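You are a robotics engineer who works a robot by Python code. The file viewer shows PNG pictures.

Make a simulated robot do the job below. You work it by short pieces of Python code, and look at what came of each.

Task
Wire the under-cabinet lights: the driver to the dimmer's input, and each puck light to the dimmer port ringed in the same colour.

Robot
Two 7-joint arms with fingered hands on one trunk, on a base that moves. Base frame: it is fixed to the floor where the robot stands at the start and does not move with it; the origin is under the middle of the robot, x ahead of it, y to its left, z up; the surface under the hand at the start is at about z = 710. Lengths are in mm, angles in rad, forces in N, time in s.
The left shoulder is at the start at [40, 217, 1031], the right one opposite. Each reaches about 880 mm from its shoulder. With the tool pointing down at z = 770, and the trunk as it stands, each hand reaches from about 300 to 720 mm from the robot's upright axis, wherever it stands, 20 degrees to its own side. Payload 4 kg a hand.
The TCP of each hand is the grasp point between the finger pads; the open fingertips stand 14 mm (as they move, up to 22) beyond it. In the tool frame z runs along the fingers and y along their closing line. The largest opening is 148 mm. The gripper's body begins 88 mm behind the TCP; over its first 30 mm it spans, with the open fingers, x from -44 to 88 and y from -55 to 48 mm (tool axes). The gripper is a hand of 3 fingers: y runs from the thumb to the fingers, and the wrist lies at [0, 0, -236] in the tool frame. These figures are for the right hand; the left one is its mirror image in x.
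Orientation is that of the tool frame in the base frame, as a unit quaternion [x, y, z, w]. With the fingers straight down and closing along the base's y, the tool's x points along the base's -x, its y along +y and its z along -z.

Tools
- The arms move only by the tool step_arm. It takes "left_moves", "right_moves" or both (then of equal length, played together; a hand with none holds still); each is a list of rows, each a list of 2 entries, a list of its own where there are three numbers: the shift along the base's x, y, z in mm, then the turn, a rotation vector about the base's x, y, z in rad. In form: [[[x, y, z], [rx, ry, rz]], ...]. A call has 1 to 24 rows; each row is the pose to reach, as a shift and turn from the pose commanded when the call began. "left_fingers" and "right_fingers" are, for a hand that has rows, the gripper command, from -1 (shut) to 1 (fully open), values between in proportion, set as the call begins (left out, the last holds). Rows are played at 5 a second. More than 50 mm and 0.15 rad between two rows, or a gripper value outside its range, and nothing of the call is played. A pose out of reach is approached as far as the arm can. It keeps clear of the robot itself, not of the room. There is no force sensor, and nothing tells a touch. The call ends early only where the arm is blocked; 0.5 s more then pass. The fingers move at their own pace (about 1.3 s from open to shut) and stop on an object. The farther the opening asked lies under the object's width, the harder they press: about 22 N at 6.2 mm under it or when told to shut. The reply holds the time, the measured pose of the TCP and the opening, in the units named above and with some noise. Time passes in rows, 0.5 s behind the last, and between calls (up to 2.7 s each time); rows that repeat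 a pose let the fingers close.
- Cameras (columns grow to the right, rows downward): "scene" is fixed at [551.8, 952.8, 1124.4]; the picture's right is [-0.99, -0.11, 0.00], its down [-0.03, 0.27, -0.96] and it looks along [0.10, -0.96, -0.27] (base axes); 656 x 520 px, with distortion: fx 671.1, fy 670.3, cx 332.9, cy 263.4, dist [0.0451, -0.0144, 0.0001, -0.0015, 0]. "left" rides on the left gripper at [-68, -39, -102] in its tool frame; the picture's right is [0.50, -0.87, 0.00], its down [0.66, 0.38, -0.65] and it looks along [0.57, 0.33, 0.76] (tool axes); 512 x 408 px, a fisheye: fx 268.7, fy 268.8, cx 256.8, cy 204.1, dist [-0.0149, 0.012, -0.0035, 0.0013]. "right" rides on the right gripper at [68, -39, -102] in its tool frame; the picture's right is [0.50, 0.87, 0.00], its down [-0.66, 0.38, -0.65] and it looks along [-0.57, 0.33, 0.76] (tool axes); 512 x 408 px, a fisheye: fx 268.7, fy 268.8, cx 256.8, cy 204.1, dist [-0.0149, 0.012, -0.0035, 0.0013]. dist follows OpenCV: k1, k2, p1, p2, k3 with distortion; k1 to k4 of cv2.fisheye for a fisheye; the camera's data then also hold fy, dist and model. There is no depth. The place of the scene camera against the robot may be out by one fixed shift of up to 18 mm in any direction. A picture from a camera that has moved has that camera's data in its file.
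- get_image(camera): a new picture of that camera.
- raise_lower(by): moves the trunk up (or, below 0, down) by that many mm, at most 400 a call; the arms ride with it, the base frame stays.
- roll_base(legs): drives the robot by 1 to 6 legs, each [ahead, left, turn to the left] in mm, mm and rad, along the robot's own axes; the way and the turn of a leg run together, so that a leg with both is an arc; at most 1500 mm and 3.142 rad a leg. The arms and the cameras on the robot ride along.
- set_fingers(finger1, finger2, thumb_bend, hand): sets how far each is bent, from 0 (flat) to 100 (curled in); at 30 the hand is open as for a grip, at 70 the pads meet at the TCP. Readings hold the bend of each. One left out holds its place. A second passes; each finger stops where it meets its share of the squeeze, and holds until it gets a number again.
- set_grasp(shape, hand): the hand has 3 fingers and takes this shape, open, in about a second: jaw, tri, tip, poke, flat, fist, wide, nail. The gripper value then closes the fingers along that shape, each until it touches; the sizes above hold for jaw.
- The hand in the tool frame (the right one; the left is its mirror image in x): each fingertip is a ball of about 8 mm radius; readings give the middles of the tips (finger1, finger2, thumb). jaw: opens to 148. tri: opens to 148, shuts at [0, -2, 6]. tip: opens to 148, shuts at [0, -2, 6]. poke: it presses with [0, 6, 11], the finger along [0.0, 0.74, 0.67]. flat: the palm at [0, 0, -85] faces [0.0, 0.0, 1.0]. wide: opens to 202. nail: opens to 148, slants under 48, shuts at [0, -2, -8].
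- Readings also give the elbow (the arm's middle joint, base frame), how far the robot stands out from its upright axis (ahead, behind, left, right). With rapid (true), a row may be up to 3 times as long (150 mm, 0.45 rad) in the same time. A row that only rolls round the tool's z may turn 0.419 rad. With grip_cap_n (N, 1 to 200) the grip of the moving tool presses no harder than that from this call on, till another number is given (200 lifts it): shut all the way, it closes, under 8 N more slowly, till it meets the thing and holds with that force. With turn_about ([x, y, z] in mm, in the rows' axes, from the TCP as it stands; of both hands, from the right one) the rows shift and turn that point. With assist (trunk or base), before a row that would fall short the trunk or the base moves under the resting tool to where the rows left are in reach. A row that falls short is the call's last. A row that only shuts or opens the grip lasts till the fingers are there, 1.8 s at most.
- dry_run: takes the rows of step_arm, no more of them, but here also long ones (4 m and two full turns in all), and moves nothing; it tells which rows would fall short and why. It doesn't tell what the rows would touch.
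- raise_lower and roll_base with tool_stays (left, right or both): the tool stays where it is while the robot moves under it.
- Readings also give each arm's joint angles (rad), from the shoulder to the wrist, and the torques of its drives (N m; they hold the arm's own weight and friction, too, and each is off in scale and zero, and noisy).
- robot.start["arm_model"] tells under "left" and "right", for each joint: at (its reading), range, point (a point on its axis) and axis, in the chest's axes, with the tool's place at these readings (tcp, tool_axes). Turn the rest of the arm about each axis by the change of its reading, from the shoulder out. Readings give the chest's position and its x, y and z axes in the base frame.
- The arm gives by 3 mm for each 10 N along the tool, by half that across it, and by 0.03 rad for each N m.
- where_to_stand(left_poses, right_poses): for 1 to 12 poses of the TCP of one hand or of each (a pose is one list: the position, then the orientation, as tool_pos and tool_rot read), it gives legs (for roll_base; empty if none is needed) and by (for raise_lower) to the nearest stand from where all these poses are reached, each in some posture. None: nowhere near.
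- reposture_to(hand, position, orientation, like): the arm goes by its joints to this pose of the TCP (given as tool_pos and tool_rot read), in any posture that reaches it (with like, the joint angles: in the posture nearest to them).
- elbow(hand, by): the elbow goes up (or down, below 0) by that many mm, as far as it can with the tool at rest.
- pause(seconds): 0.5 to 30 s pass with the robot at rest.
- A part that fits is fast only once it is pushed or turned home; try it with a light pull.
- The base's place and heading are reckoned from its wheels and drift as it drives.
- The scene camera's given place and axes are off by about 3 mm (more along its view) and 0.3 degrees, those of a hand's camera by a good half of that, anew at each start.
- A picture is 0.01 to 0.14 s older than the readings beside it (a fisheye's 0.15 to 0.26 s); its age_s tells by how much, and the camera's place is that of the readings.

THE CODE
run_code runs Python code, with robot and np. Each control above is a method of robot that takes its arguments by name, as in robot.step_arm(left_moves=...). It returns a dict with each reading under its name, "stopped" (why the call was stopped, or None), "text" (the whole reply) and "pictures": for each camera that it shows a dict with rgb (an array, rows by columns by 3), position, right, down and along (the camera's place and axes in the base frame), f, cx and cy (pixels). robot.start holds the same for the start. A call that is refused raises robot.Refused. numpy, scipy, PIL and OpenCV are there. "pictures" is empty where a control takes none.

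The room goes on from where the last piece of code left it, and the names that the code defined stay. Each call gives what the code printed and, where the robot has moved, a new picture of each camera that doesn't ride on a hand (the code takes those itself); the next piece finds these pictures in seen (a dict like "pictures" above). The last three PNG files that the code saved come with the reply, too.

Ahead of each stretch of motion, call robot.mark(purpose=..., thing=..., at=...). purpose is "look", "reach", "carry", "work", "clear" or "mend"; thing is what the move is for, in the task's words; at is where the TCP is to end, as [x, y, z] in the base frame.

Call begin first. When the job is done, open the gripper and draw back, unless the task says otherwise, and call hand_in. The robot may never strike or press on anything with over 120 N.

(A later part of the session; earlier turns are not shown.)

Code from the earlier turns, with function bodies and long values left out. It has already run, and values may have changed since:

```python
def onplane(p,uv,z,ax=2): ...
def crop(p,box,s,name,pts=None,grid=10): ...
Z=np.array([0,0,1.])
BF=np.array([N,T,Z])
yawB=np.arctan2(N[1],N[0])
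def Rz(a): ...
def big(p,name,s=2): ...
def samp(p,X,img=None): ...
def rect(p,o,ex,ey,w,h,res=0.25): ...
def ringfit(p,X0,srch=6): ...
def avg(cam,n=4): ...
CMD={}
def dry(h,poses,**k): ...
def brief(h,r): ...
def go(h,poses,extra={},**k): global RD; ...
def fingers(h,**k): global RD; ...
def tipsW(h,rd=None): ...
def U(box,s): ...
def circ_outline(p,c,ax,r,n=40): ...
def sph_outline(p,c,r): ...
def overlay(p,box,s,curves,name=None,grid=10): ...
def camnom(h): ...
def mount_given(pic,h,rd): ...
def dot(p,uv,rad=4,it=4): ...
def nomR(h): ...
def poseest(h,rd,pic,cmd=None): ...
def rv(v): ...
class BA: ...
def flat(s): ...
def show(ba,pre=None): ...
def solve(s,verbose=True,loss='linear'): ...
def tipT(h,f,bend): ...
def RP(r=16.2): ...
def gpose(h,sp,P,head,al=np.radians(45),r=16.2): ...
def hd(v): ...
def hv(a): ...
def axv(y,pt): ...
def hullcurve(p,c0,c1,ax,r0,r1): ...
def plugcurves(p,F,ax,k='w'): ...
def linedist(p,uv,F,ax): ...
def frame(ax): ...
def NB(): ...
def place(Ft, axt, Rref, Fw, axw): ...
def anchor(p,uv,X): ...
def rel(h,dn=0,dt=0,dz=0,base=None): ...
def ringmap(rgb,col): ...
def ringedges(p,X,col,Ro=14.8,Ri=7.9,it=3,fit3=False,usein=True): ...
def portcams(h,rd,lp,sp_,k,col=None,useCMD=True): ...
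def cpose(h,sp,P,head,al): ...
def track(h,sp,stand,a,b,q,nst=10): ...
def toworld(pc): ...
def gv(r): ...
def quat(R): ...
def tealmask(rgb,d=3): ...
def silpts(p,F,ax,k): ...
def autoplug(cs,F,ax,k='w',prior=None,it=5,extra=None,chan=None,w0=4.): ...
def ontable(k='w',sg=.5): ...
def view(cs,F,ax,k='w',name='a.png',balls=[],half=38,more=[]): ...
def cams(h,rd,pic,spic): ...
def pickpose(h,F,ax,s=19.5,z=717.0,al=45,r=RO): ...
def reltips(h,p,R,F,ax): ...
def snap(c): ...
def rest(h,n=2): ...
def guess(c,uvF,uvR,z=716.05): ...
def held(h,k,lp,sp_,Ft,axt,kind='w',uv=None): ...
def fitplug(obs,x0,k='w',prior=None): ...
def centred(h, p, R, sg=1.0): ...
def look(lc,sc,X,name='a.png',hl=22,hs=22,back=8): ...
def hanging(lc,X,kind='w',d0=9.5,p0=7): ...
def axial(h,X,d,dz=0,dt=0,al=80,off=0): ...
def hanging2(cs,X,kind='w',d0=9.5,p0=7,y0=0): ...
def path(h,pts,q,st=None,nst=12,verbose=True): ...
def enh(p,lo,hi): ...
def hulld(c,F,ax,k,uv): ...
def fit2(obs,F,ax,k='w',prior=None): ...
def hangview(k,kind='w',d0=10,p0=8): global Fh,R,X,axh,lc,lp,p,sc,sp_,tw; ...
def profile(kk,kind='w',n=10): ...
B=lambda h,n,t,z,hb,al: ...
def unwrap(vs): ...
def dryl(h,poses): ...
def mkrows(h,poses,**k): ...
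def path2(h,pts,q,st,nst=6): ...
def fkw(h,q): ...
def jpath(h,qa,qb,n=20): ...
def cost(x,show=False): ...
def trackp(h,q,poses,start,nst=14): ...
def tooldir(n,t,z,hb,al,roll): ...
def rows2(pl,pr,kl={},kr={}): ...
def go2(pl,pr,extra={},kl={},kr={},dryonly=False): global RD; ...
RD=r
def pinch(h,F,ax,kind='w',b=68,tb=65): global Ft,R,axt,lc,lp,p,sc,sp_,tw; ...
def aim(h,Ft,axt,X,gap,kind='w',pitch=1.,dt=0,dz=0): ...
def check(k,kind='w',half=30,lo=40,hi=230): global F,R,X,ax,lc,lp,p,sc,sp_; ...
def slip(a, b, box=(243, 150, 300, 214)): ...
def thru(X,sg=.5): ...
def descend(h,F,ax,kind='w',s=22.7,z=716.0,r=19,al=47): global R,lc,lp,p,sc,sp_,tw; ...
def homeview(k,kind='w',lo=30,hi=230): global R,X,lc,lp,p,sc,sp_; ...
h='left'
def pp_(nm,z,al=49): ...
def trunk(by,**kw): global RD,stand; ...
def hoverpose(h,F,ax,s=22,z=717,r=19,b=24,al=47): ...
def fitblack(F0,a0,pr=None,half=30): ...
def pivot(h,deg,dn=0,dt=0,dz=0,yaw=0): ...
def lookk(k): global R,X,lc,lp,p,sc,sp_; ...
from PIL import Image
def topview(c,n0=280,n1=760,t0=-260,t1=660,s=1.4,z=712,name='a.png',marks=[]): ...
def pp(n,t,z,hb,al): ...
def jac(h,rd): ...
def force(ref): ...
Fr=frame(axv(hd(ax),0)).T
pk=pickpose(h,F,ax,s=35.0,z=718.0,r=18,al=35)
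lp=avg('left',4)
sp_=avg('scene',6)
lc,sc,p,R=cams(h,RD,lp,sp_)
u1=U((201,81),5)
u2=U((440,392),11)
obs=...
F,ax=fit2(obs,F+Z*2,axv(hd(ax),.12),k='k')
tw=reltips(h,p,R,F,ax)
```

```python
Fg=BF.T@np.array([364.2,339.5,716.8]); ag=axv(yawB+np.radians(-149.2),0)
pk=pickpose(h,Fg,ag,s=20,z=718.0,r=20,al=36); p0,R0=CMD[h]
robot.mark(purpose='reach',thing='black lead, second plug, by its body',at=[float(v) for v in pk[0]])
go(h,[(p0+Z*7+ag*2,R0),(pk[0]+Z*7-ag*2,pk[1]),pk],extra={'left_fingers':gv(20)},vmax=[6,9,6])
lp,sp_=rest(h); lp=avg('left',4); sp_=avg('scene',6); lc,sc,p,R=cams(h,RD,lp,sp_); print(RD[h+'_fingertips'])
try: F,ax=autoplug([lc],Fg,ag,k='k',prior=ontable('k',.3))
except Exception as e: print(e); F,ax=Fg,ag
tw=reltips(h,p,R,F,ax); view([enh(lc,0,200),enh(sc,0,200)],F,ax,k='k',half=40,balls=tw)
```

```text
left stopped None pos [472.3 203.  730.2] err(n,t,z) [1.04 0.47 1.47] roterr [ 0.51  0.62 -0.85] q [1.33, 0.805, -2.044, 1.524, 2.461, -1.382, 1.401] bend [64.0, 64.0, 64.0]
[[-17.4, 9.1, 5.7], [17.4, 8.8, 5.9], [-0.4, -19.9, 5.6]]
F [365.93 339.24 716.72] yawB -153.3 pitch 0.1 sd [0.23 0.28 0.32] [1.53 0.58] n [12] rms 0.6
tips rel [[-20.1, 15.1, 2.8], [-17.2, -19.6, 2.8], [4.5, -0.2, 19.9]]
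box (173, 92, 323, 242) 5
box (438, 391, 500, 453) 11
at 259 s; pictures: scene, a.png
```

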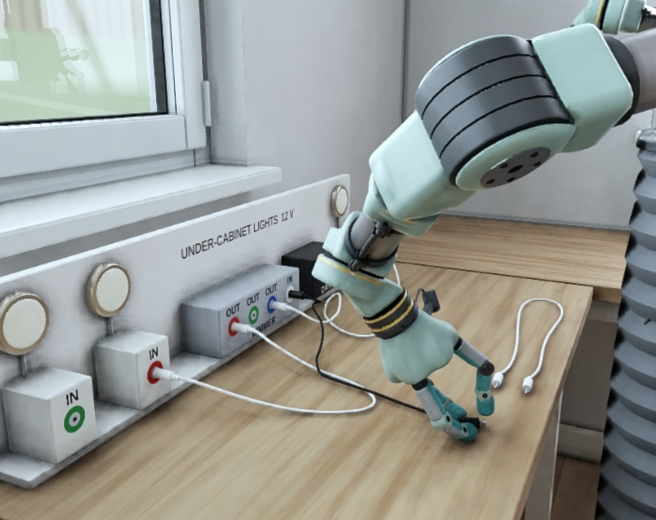

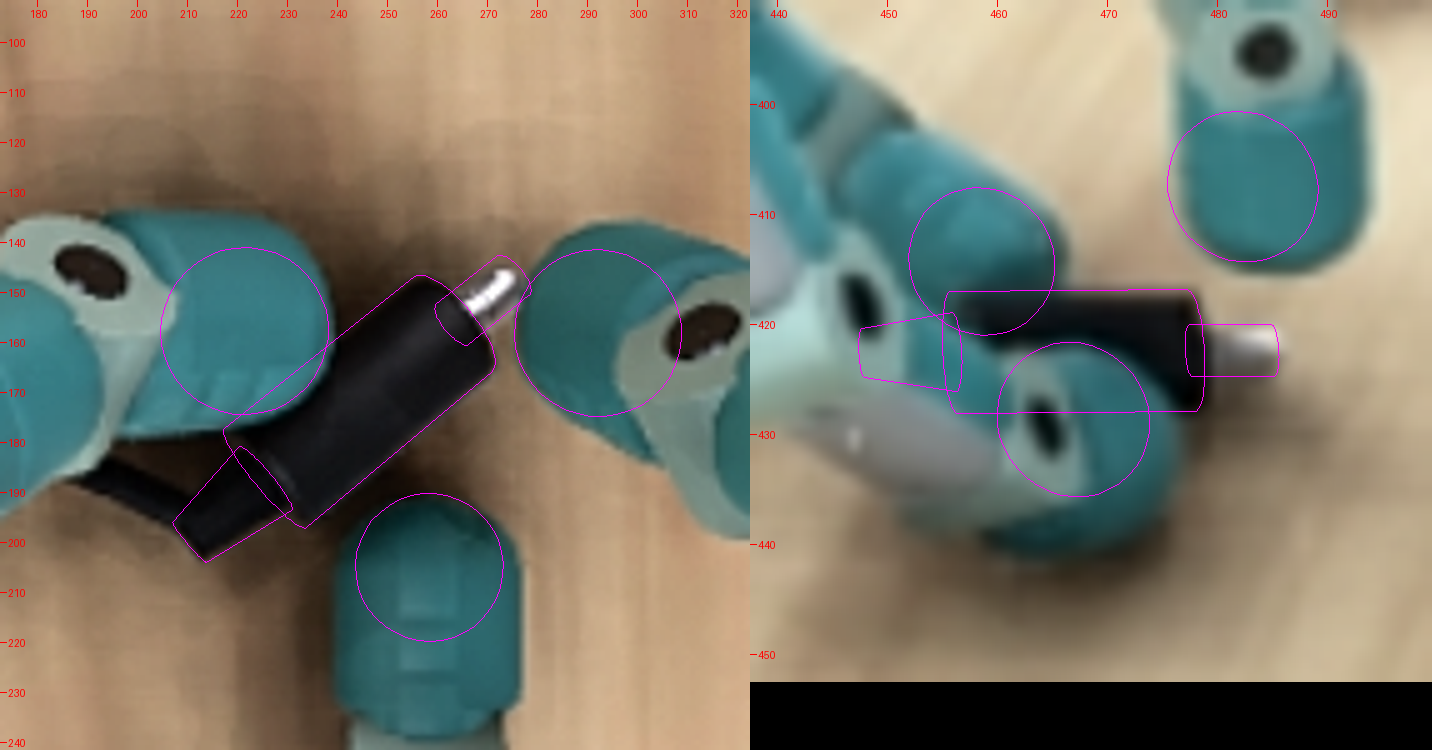

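```python
fingers(h,finger1=67.7,finger2=67.7,thumb_bend=63.5)
p0,R0=CMD[h]; root=F-ax*36
def turned(deg,dz,fw):
    Q=Rz(np.radians(deg)); return root+Q@(p0-root)+Z*dz+(Q@ax)*fw,Q@R0
poses=[turned(-8,4,0),turned(-35,4.5,3),turned(-58,3.5,9),turned(-60,2.5,12)]
robot.mark(purpose='carry',thing='black lead, second plug, turned in line with its cord',at=[float(v) for v in poses[-1][0]])
go(h,poses,vmax=10,wmax=.125)
lp,sp_=rest(h); lp=avg('left',4); sp_=avg('scene',6); lc,sc,p,R=cams(h,RD,lp,sp_); print(RD[h+'_fingertips'])
Q=Rz(np.radians(-60)); Fg=root+Q@(F-root)+(Q@ax)*12; ag=Q@ax
big(lp,'b.png')
try: F,ax=autoplug([lc],Fg,ag,k='k',prior=ontable('k',.7))
except Exception as e: print(e); F,ax=Fg,ag
tw=reltips(h,p,R,F,ax); print([(BF@t_).round(1).tolist() for t_ in tw]); view([enh(lc,0,200),enh(sc,0,200)],F,ax,k='k',half=40,balls=tw)
```

```text
[66.0, 67.0, 63.0] [[-14.0, 6.8, 5.8], [12.5, 6.0, 7.6], [0.3, -21.5, 5.6]] None
left stopped None pos [473.5 231.  730.4] err(n,t,z) [-0.44 -1.17 -0.85] roterr [ 2.8  -3.85 -1.3 ] q [1.37, 0.593, -2.108, 1.613, 2.236, -1.777, 1.056] bend [67.0, 65.0, 63.0]
[[-10.5, 6.8, 5.6], [14.3, 7.3, 6.0], [0.3, -21.5, 5.6]]
Singular matrix
tips rel [[-16.6, 8.4, 5.6], [-15.0, -16.3, 5.0], [7.0, -0.7, 22.2]]
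[[367.2, 365.6, 722.3], [379.5, 387.2, 721.7], [352.5, 386.2, 738.9]]
box (172, 94, 320, 242) 5
box (437, 404, 501, 468) 11
at 263 s; pictures: scene, b.png, a.png
```

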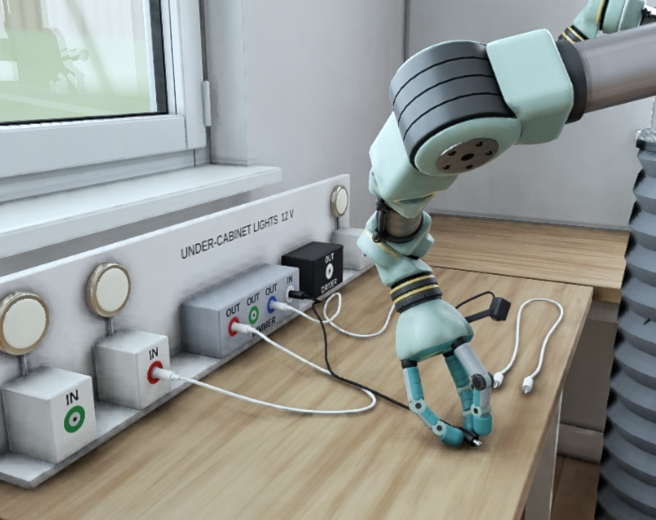

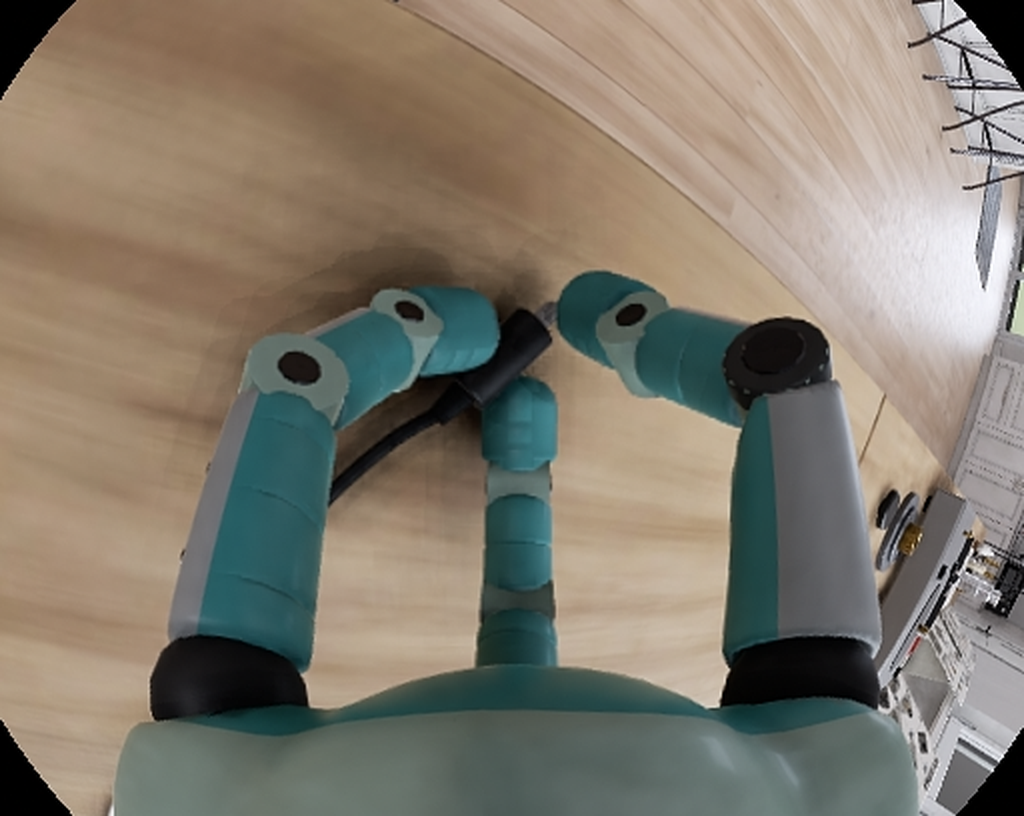

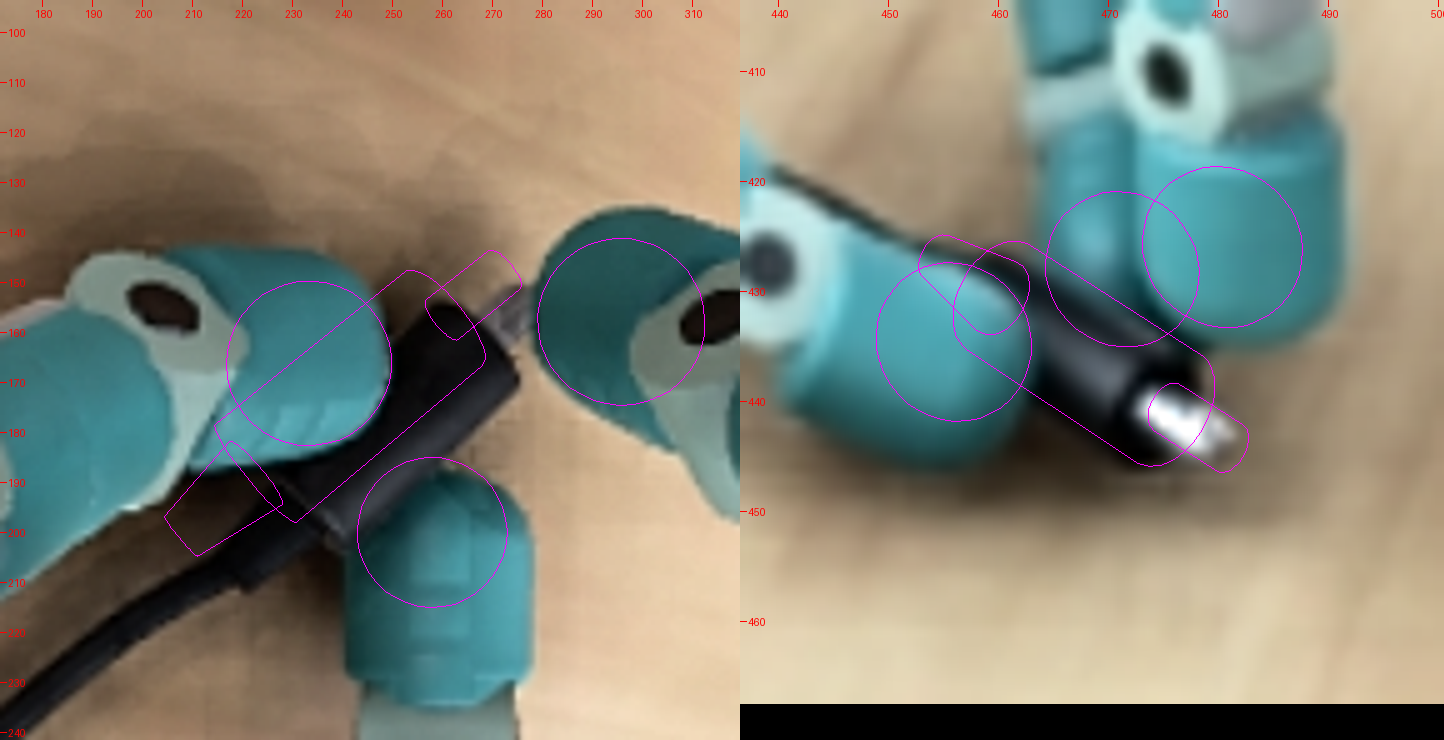

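```python
F0,a0=guess(lc,(268,161),(232,196),z=718.3)
try: F0,a0=autoplug([lc],F0,a0,k='k',prior=lambda x:np.r_[(x[2]-718.3)/1,x[4]/.03]); reltips(h,p,R,F0,a0)
except Exception as e: print(e)
fingers(h,finger1=64,finger2=64,thumb_bend=63.5)
lp,sp_=rest(h); lp=avg('left',4); sp_=avg('scene',6); lc,sc,p,R=cams(h,RD,lp,sp_)
F0[2]=716.8
try: F,ax=autoplug([lc],F0,axv(hd(a0),0),k='k',prior=ontable('k',.3))
except Exception as e: print(e); F,ax=F0,a0
tw=reltips(h,p,R,F,ax); print([(BF@t_).round(1).tolist() for t_ in tw]); view([enh(lc,0,200),enh(sc,0,200)],F,ax,k='k',half=40,balls=tw)
```

```text
F [359.25 386.23 718.18] yawB 150.1 pitch 0.1 sd [0.27 0.69 0.95] [1.75 1.67] n [12] rms 0.23
tips rel [[-17.2, 13.9, 4.2], [-17.1, -10.9, 3.6], [5.9, 3.4, 20.8]]
[64.0, 64.0, 63.0] [[-17.2, 9.9, 6.0], [16.1, 9.1, 5.5], [0.3, -21.5, 5.6]] None
F [358.21 382.92 716.79] yawB 153.8 pitch -0.0 sd [0.19 0.27 0.3 ] [1.51 0.57] n [12] rms 0.26
tips rel [[-17.5, 18.5, 3.3], [-18.9, -14.8, 4.2], [6.7, -0.3, 22.1]]
[[365.8, 358.6, 720.1], [381.7, 387.9, 721.0], [352.3, 386.1, 738.9]]
box (174, 97, 322, 245) 5
box (436, 405, 500, 469) 11
at 264 s; pictures: scene, a.png
```

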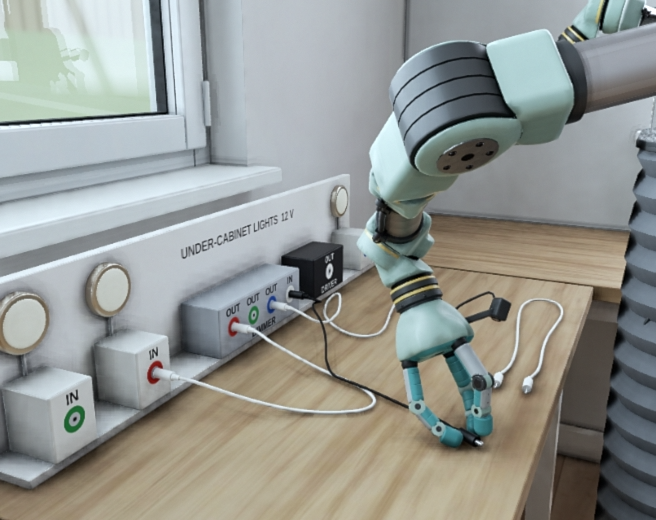

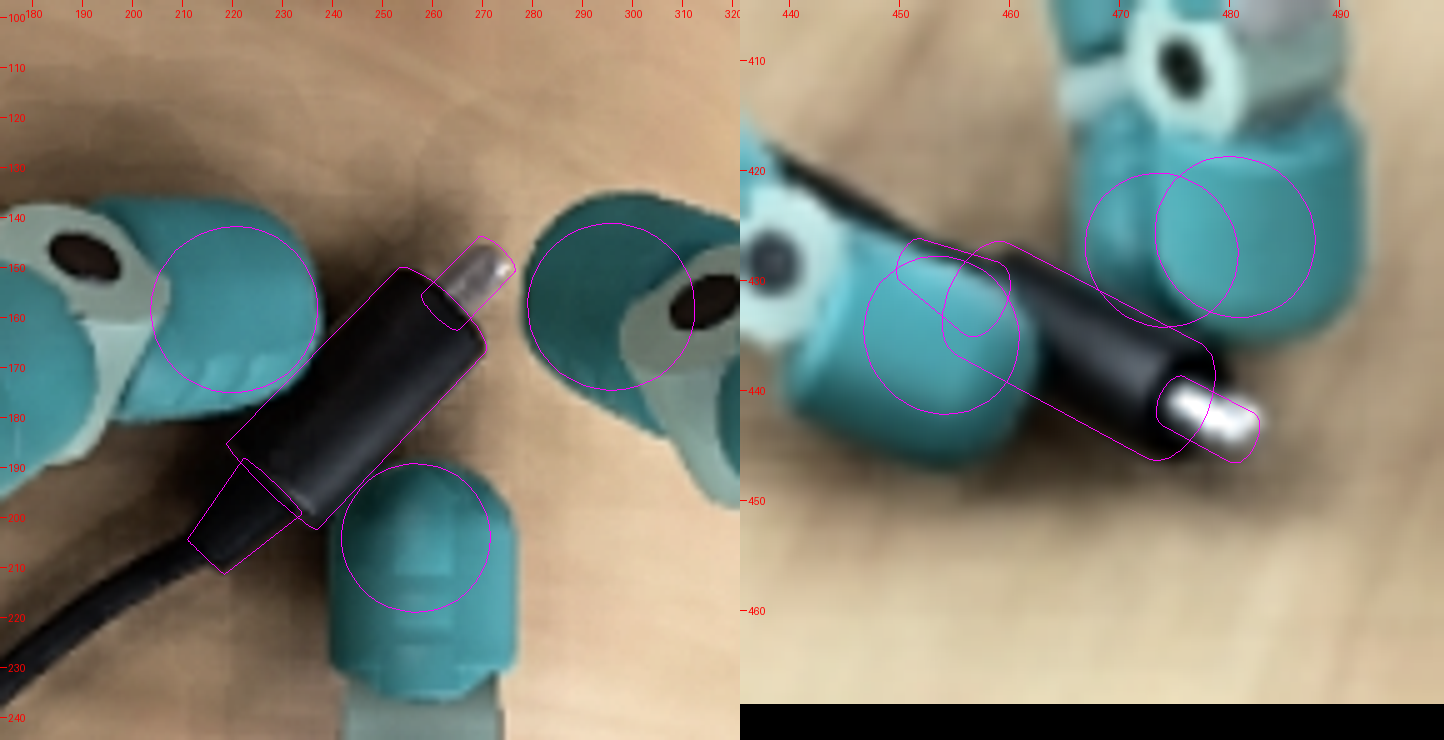

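```python
pk=pickpose(h,F,ax,s=38.0,z=716.4,r=19.2,al=35); p0,R0=CMD[h]
robot.mark(purpose='reach',thing='black lead, second plug, by its neck',at=[float(v) for v in pk[0]])
go(h,[(p0+Z*2-ax*4,R0),(pk[0]+Z*5.5+ax*1,pk[1]),pk],vmax=[6,9,5])
lp,sp_=rest(h); lp=avg('left',4); sp_=avg('scene',6); lc,sc,p,R=cams(h,RD,lp,sp_); print(RD[h+'_fingertips'])
try: F,ax=autoplug([lc],F,ax,k='k',prior=ontable('k',.3))
except Exception as e: print(e)
tw=reltips(h,p,R,F,ax); view([enh(lc,0,200),enh(sc,0,200)],F,ax,k='k',half=40,balls=tw)
```

```text
left stopped None pos [488.6 216.7 728. ] err(n,t,z) [ 1.   -1.92  1.18] roterr [-0.97 -2.96 -0.94] q [1.365, 0.569, -2.086, 1.529, 2.269, -1.77, 1.035] bend [65.0, 64.0, 63.0]
[[-16.4, 8.6, 6.6], [16.9, 10.6, 5.6], [0.3, -21.5, 5.6]]
F [358.02 383.17 716.65] yawB 154.3 pitch 0.0 sd [0.24 0.35 0.35] [0.99 0.57] n [13] rms 0.56
tips rel [[-37.5, 17.1, 1.4], [-40.0, -16.2, 1.1], [-13.6, 0.2, 19.4]]
box (207, 76, 349, 218) 5
box (436, 405, 500, 469) 11
at 266 s; pictures: scene, a.png
```

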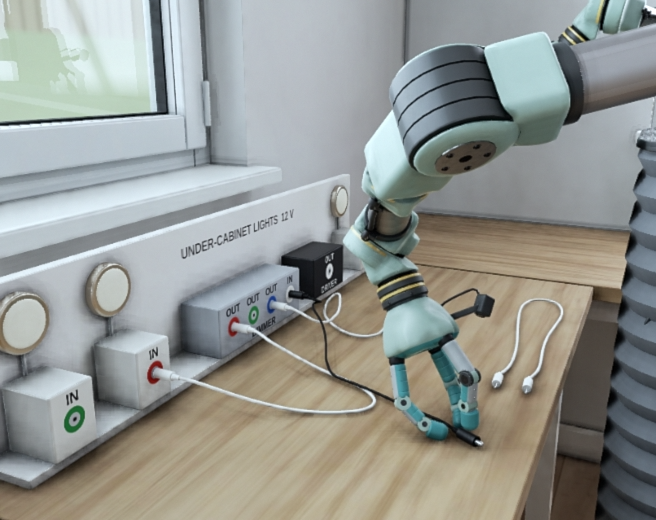

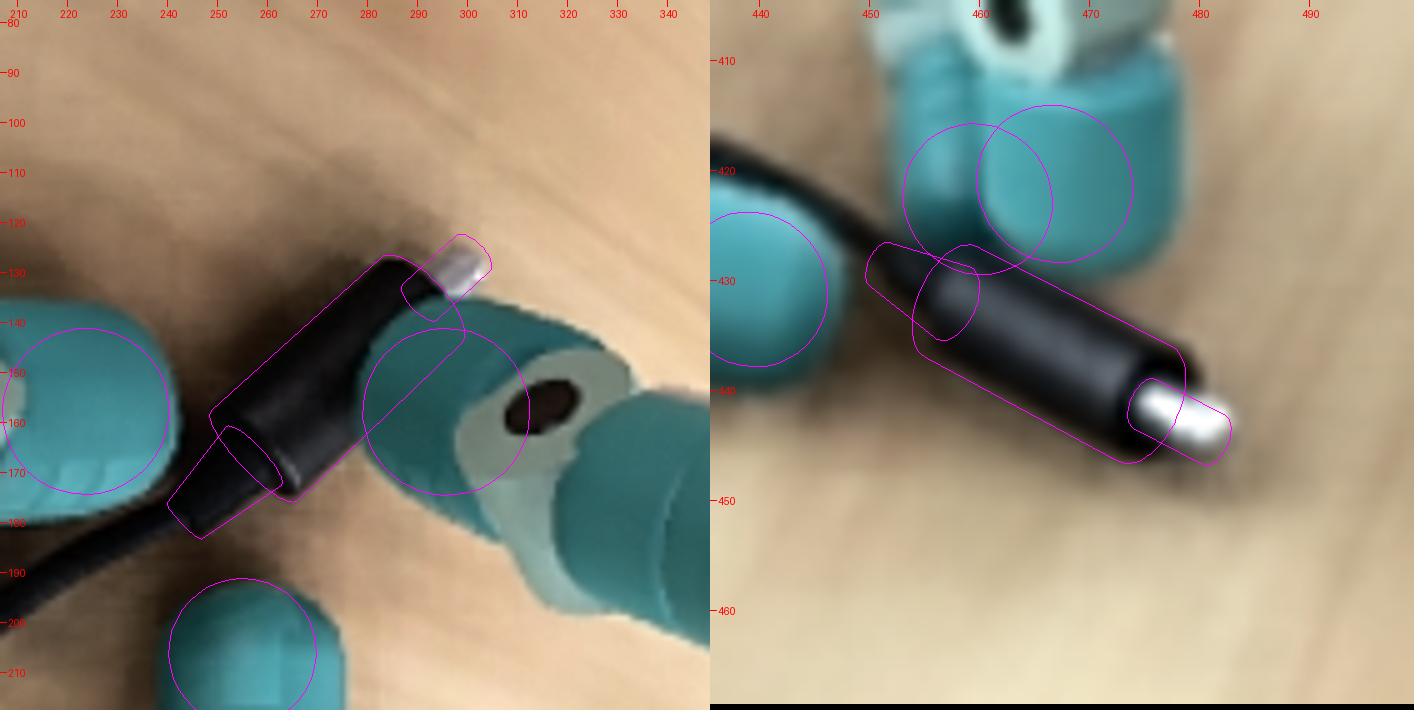

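```python
fingers(h,finger1=72,finger2=72,thumb_bend=63.5)
lp,sp_=rest(h); lc,sc,p,R=cams(h,RD,lp,sp_)
try: F,ax=autoplug([lc,sc],F,ax,k='k',prior=lambda x:np.r_[(x[:3]-F)/2])
except Exception as e: print(e)
tw=reltips(h,p,R,F,ax); view([enh(lc,0,200),enh(sc,0,200)],F,ax,k='k',half=40,balls=tw,name='c.png')
p0,R0=CMD[h]
robot.mark(purpose='carry',thing='black lead, second plug, to the driver',at=[float(v) for v in p0+Z*16])
go(h,[(p0+Z*16,R0)],vmax=6)
lp,sp_=rest(h); lp=avg('left',4); sp_=avg('scene',8); lc,sc,p,R=cams(h,RD,lp,sp_); print(RD[h+'_fingertips'])
i1=crop(enh(lc,0,160),(205,105,325,225),6,None,grid=10); i2=crop(enh(sc,0,220),(430,400,490,460),12,None,grid=5)
W=Image.new('RGB',(1440,720)); W.paste(i1,(0,0)); W.paste(i2,(720,0)); W.save('b.png')
```

```text
[67.0, 67.0, 63.0] [[-12.0, 4.6, 6.6], [13.4, 6.1, 6.0], [0.3, -21.5, 5.6]] None
F [357.53 382.93 715.93] yawB 153.0 pitch -3.1 sd [0.23 0.27 0.37] [1.14 1.5 ] n [12, 18] rms 0.72
tips rel [[-35.3, 11.8, 1.8], [-36.5, -13.6, 1.4], [-15.2, -0.2, 18.7]]
box (208, 75, 350, 217) 5
box (436, 405, 500, 469) 11
left stopped None pos [487.6 218.5 742.3] err(n,t,z) [-0.54 -0.55 -0.52] roterr [ 2.73 -0.48  1.09] q [1.398, 0.581, -2.094, 1.566, 2.292, -1.782, 1.056] bend [66.0, 66.0, 63.0]
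[[-11.0, 6.1, 7.5], [13.5, 6.6, 8.6], [0.3, -21.5, 5.6]]
at 268 s; pictures: scene, c.png, b.png
```

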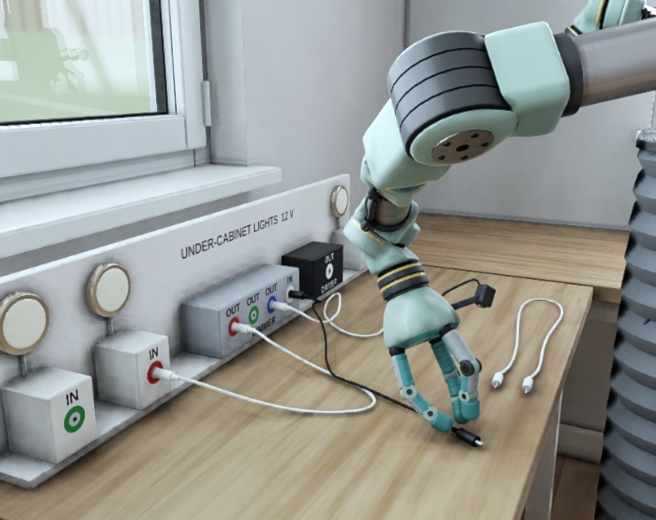

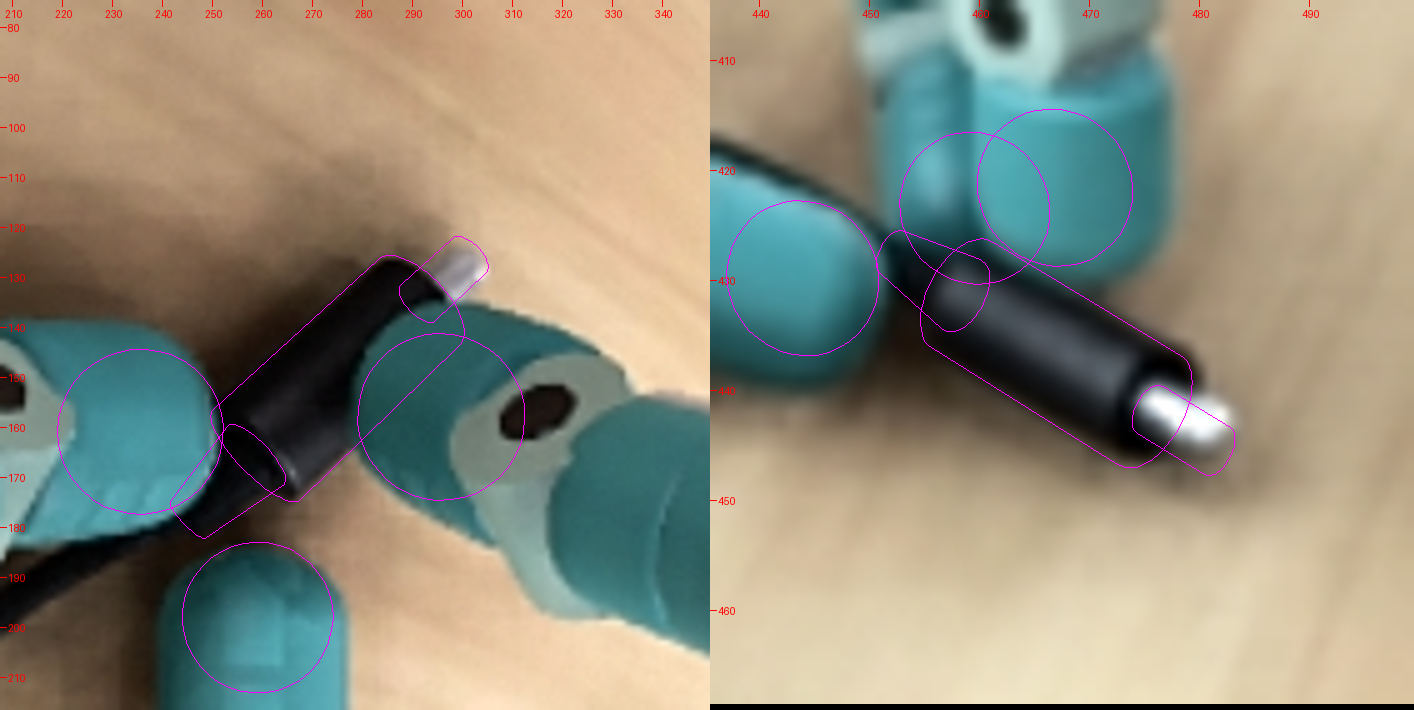

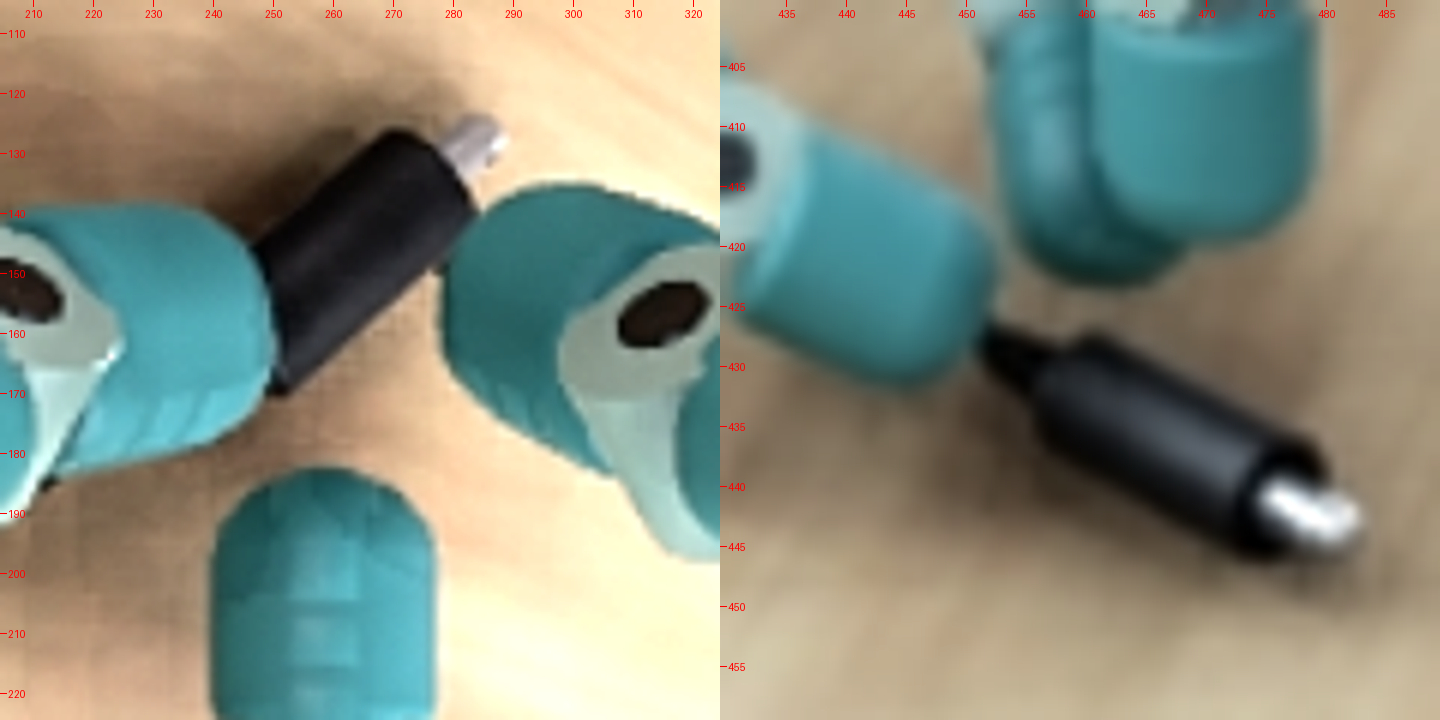

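```python
robot.mark(purpose='mend',thing='black lead, second plug, gripped anew by its neck',at=[float(v) for v in CMD[h][0]-Z*15])
fingers(h,finger1=66.6,finger2=66.6,thumb_bend=64)
lp,sp_=rest(h); lp=avg('left',3); lc,sc,p,R=cams(h,RD,lp,sp_)
Fg=BF.T@np.array([358.1,383.1,716.7]); ag=axv(yawB+np.radians(154),0)
F,ax=autoplug([lc],Fg,ag,k='k',prior=ontable('k',.3)); tw=reltips(h,p,R,F,ax)
pk=pickpose(h,F,ax,s=36.3,z=717.8,r=14.5,al=35); print(BF@(pk[0]-CMD[h][0]))
go(h,[(pk[0]+Z*5,pk[1]),pk],vmax=[9,5])
lp,sp_=rest(h); lp=avg('left',4); sp_=avg('scene',6); lc,sc,p,R=cams(h,RD,lp,sp_); print(RD[h+'_fingertips'])
try: F,ax=autoplug([lc],F,ax,k='k',prior=ontable('k',.3))
except Exception as e: print(e)
tw=reltips(h,p,R,F,ax); view([enh(lc,0,200),enh(sc,0,200)],F,ax,k='k',half=40,balls=tw)
```

```text
[66.0, 66.0, 64.0] [[-13.1, 6.3, 6.0], [12.3, 6.9, 6.0], [-0.6, -18.9, 5.3]] None
F [357.84 383.13 716.73] yawB 153.6 pitch 0.0 sd [0.19 0.29 0.3 ] [0.94 0.57] n [17] rms 0.22
tips rel [[-35.6, 13.0, 17.3], [-36.0, -12.4, 17.0], [-15.3, 0.6, 32.3]]
[ -0.23  -0.   -15.95]
left stopped None pos [488.3 218.2 728.6] err(n,t,z) [ 0.44 -0.6   1.73] roterr [ 0.85 -2.14  4.55] q [1.365, 0.569, -2.087, 1.529, 2.269, -1.768, 1.035] bend [66.0, 66.0, 64.0]
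[[-13.1, 6.3, 6.0], [12.3, 6.9, 6.0], [-0.6, -18.9, 5.3]]
F [358.17 383.03 716.8 ] yawB 153.5 pitch 0.0 sd [0.29 0.31 0.3 ] [1.13 0.57] n [8] rms 0.14
tips rel [[-35.5, 12.7, 2.7], [-35.9, -12.7, 2.4], [-15.2, 0.3, 17.7]]
box (205, 75, 349, 219) 5
box (436, 405, 500, 469) 11
at 270 s; pictures: scene, a.png
```

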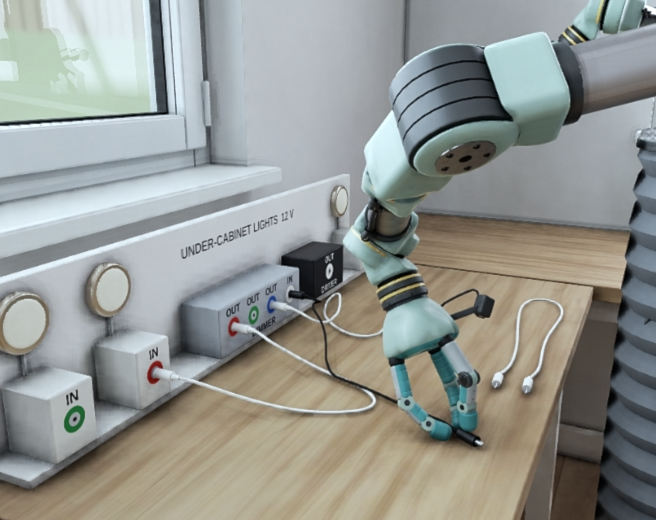

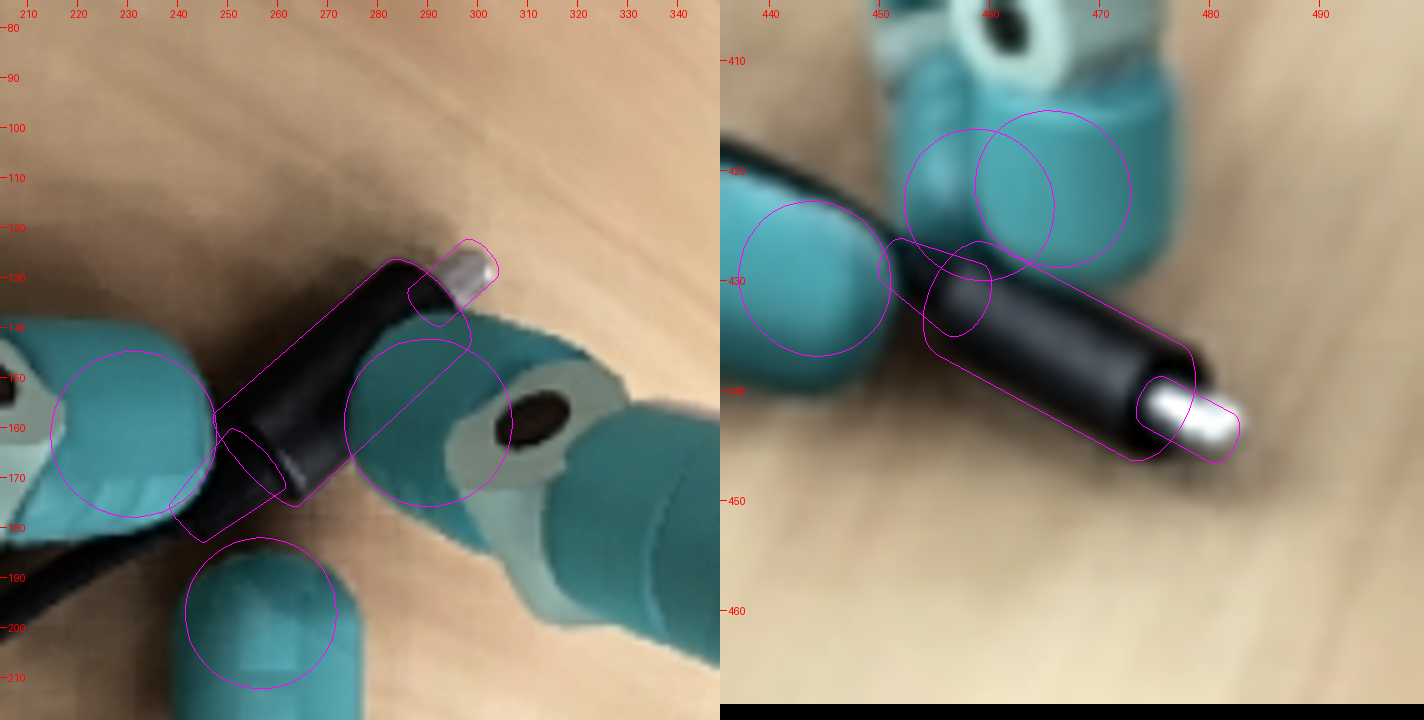

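```python
fingers(h,finger1=72,finger2=72,thumb_bend=63.5)
lp,sp_=rest(h); lp=avg('left',4); sp_=avg('scene',6); lc,sc,p,R=cams(h,RD,lp,sp_); print(RD[h+'_joint angles'],RD[h+'_joint torques'])
try: F,ax=autoplug([lc],F,ax,k='k',prior=lambda x:np.r_[ontable('k',.5)(x),(x[:2]-F[:2])/2])
except Exception as e: print(e)
tw=reltips(h,p,R,F,ax); view([enh(lc,0,160),enh(sc,0,200)],F,ax,k='k',half=36,balls=tw)
```

```text
[68.0, 68.0, 63.0] [[-10.0, 4.1, 6.2], [9.5, 4.5, 6.6], [0.0, -20.7, 5.2]] None
[1.363, 0.569, -2.087, 1.529, 2.267, -1.766, 1.035] [10.77, 1.51, 5.96, 0.28, 0.11, -0.03, -0.04]
F [355.91 383.62 716.43] yawB 154.7 pitch 0.0 sd [0.23 0.48 0.61] [1.1  0.57] n [11] rms 0.54
tips rel [[-36.2, 10.8, 3.5], [-36.6, -8.7, 3.0], [-16.6, 0.5, 18.6]]
box (217, 80, 345, 208) 5
box (440, 409, 498, 467) 12
at 272 s; pictures: scene, a.png
```

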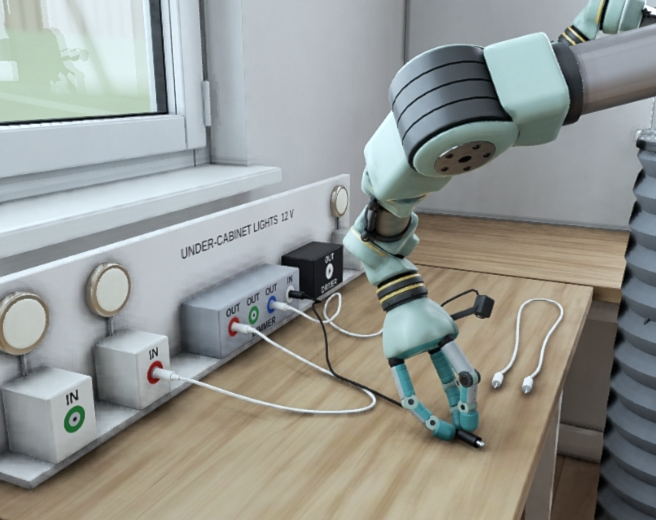

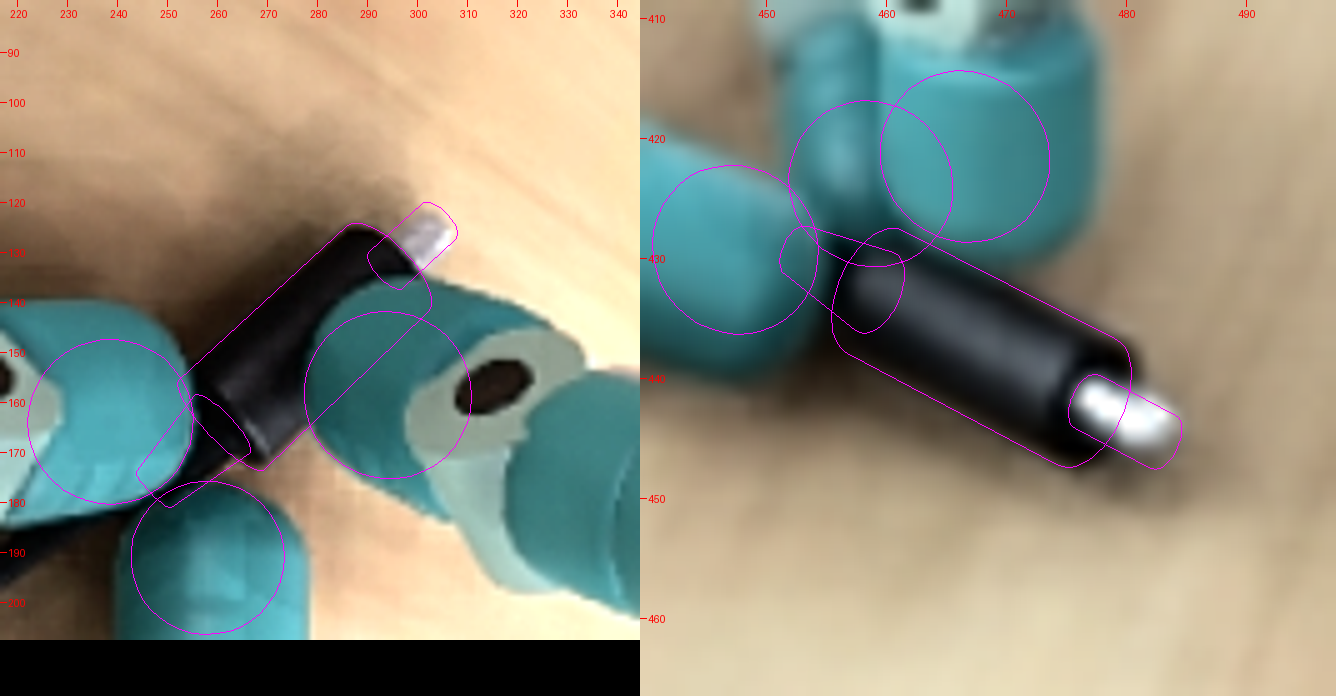

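```python
fingers(h,finger1=72.5,finger2=72.5,thumb_bend=63.5)
lp,sp_=rest(h); lp=avg('left',4); sp_=avg('scene',6); lc,sc,p,R=cams(h,RD,lp,sp_); print(RD[h+'_joint angles'],RD[h+'_joint torques'])
try: F,ax=autoplug([lc],F,ax,k='k',prior=lambda x:np.r_[ontable('k',.5)(x),(x[:2]-F[:2])/2])
except Exception as e: print(e)
tw=reltips(h,p,R,F,ax); view([enh(lc,0,160),enh(sc,0,200)],F,ax,k='k',half=36,balls=tw)
```

```text
[69.0, 69.0, 63.0] [[-8.5, 3.5, 6.0], [8.5, 2.8, 6.1], [0.0, -20.7, 5.2]] None
[1.361, 0.569, -2.087, 1.527, 2.265, -1.766, 1.035] [12.08, 1.8, 6.79, -0.13, 0.26, -0.37, 0.04]
F [355.65 384.37 716.46] yawB 155.5 pitch 0.0 sd [0.22 0.47 0.58] [1.09 0.57] n [11] rms 0.43
tips rel [[-35.8, 10.4, 3.7], [-35.7, -6.7, 4.0], [-16.7, 1.3, 18.2]]
box (218, 81, 346, 209) 5
box (440, 409, 498, 467) 12
at 273 s; pictures: scene, a.png
```

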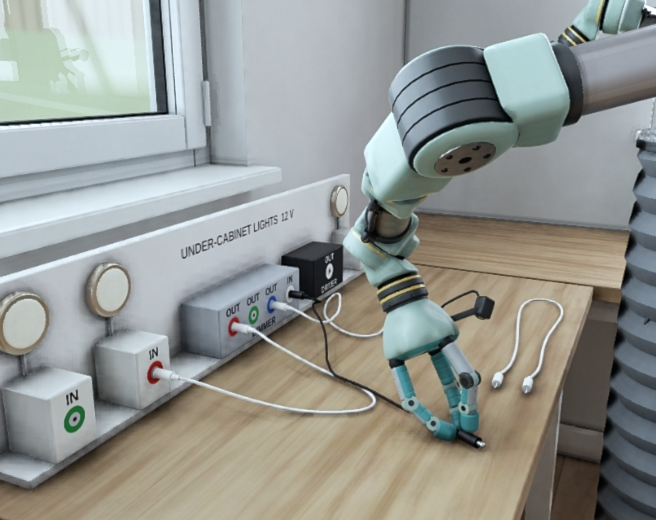

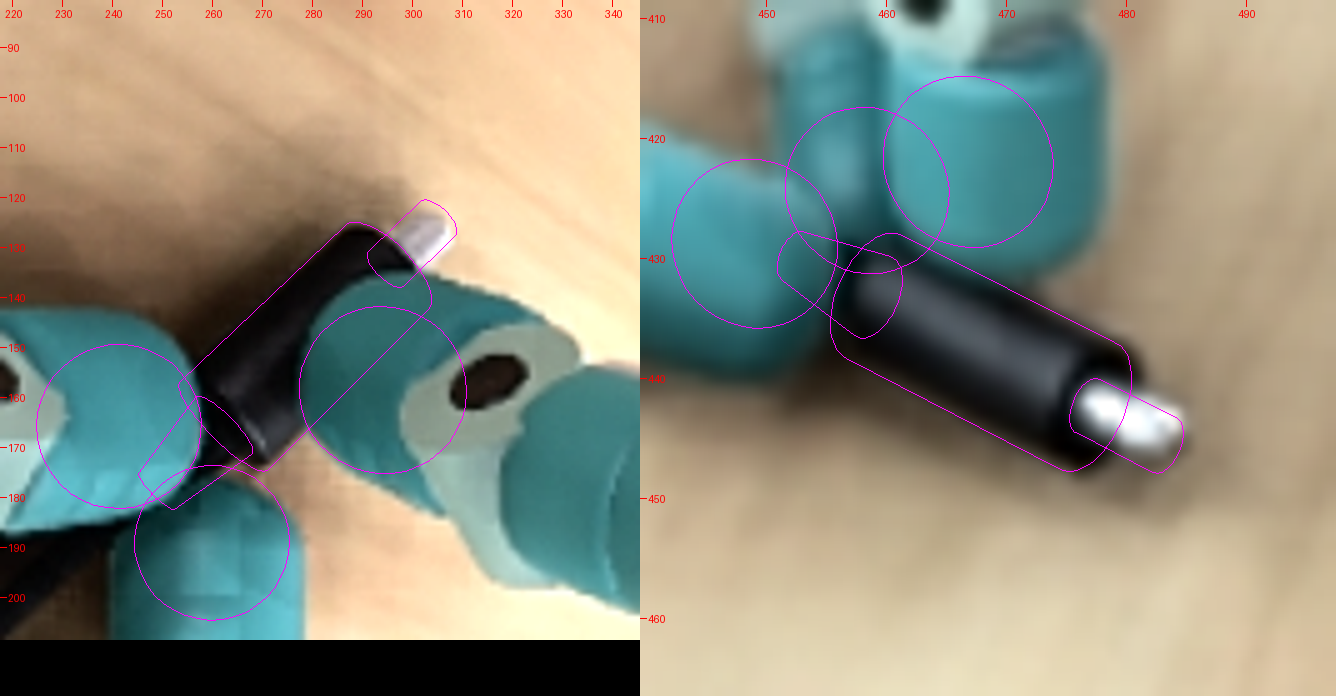

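```python
p0,R0=CMD[h]
robot.mark(purpose='carry',thing='black lead, second plug, to the driver',at=[float(v) for v in p0+Z*15])
go(h,[(p0+Z*15,R0)],vmax=6)
lp,sp_=rest(h); lp=avg('left',4); sp_=avg('scene',8); lc,sc,p,R=cams(h,RD,lp,sp_); print(RD[h+'_fingertips'])
i1=crop(enh(lc,0,160),(205,105,325,225),6,None,grid=10); i2=crop(enh(sc,0,220),(430,400,490,460),12,None,grid=5)
W=Image.new('RGB',(1440,720)); W.paste(i1,(0,0)); W.paste(i2,(720,0)); W.save('b.png')
```

```text
left stopped None pos [488.2 218.9 741.6] err(n,t,z) [ 0.12  0.03 -0.27] roterr [ 1.88 -0.43  2.55] q [1.396, 0.579, -2.094, 1.564, 2.288, -1.78, 1.054] bend [69.0, 69.0, 63.0]
[[-9.5, 3.9, 6.8], [9.8, 3.6, 7.0], [0.0, -20.7, 5.2]]
at 274 s; pictures: scene, b.png
```

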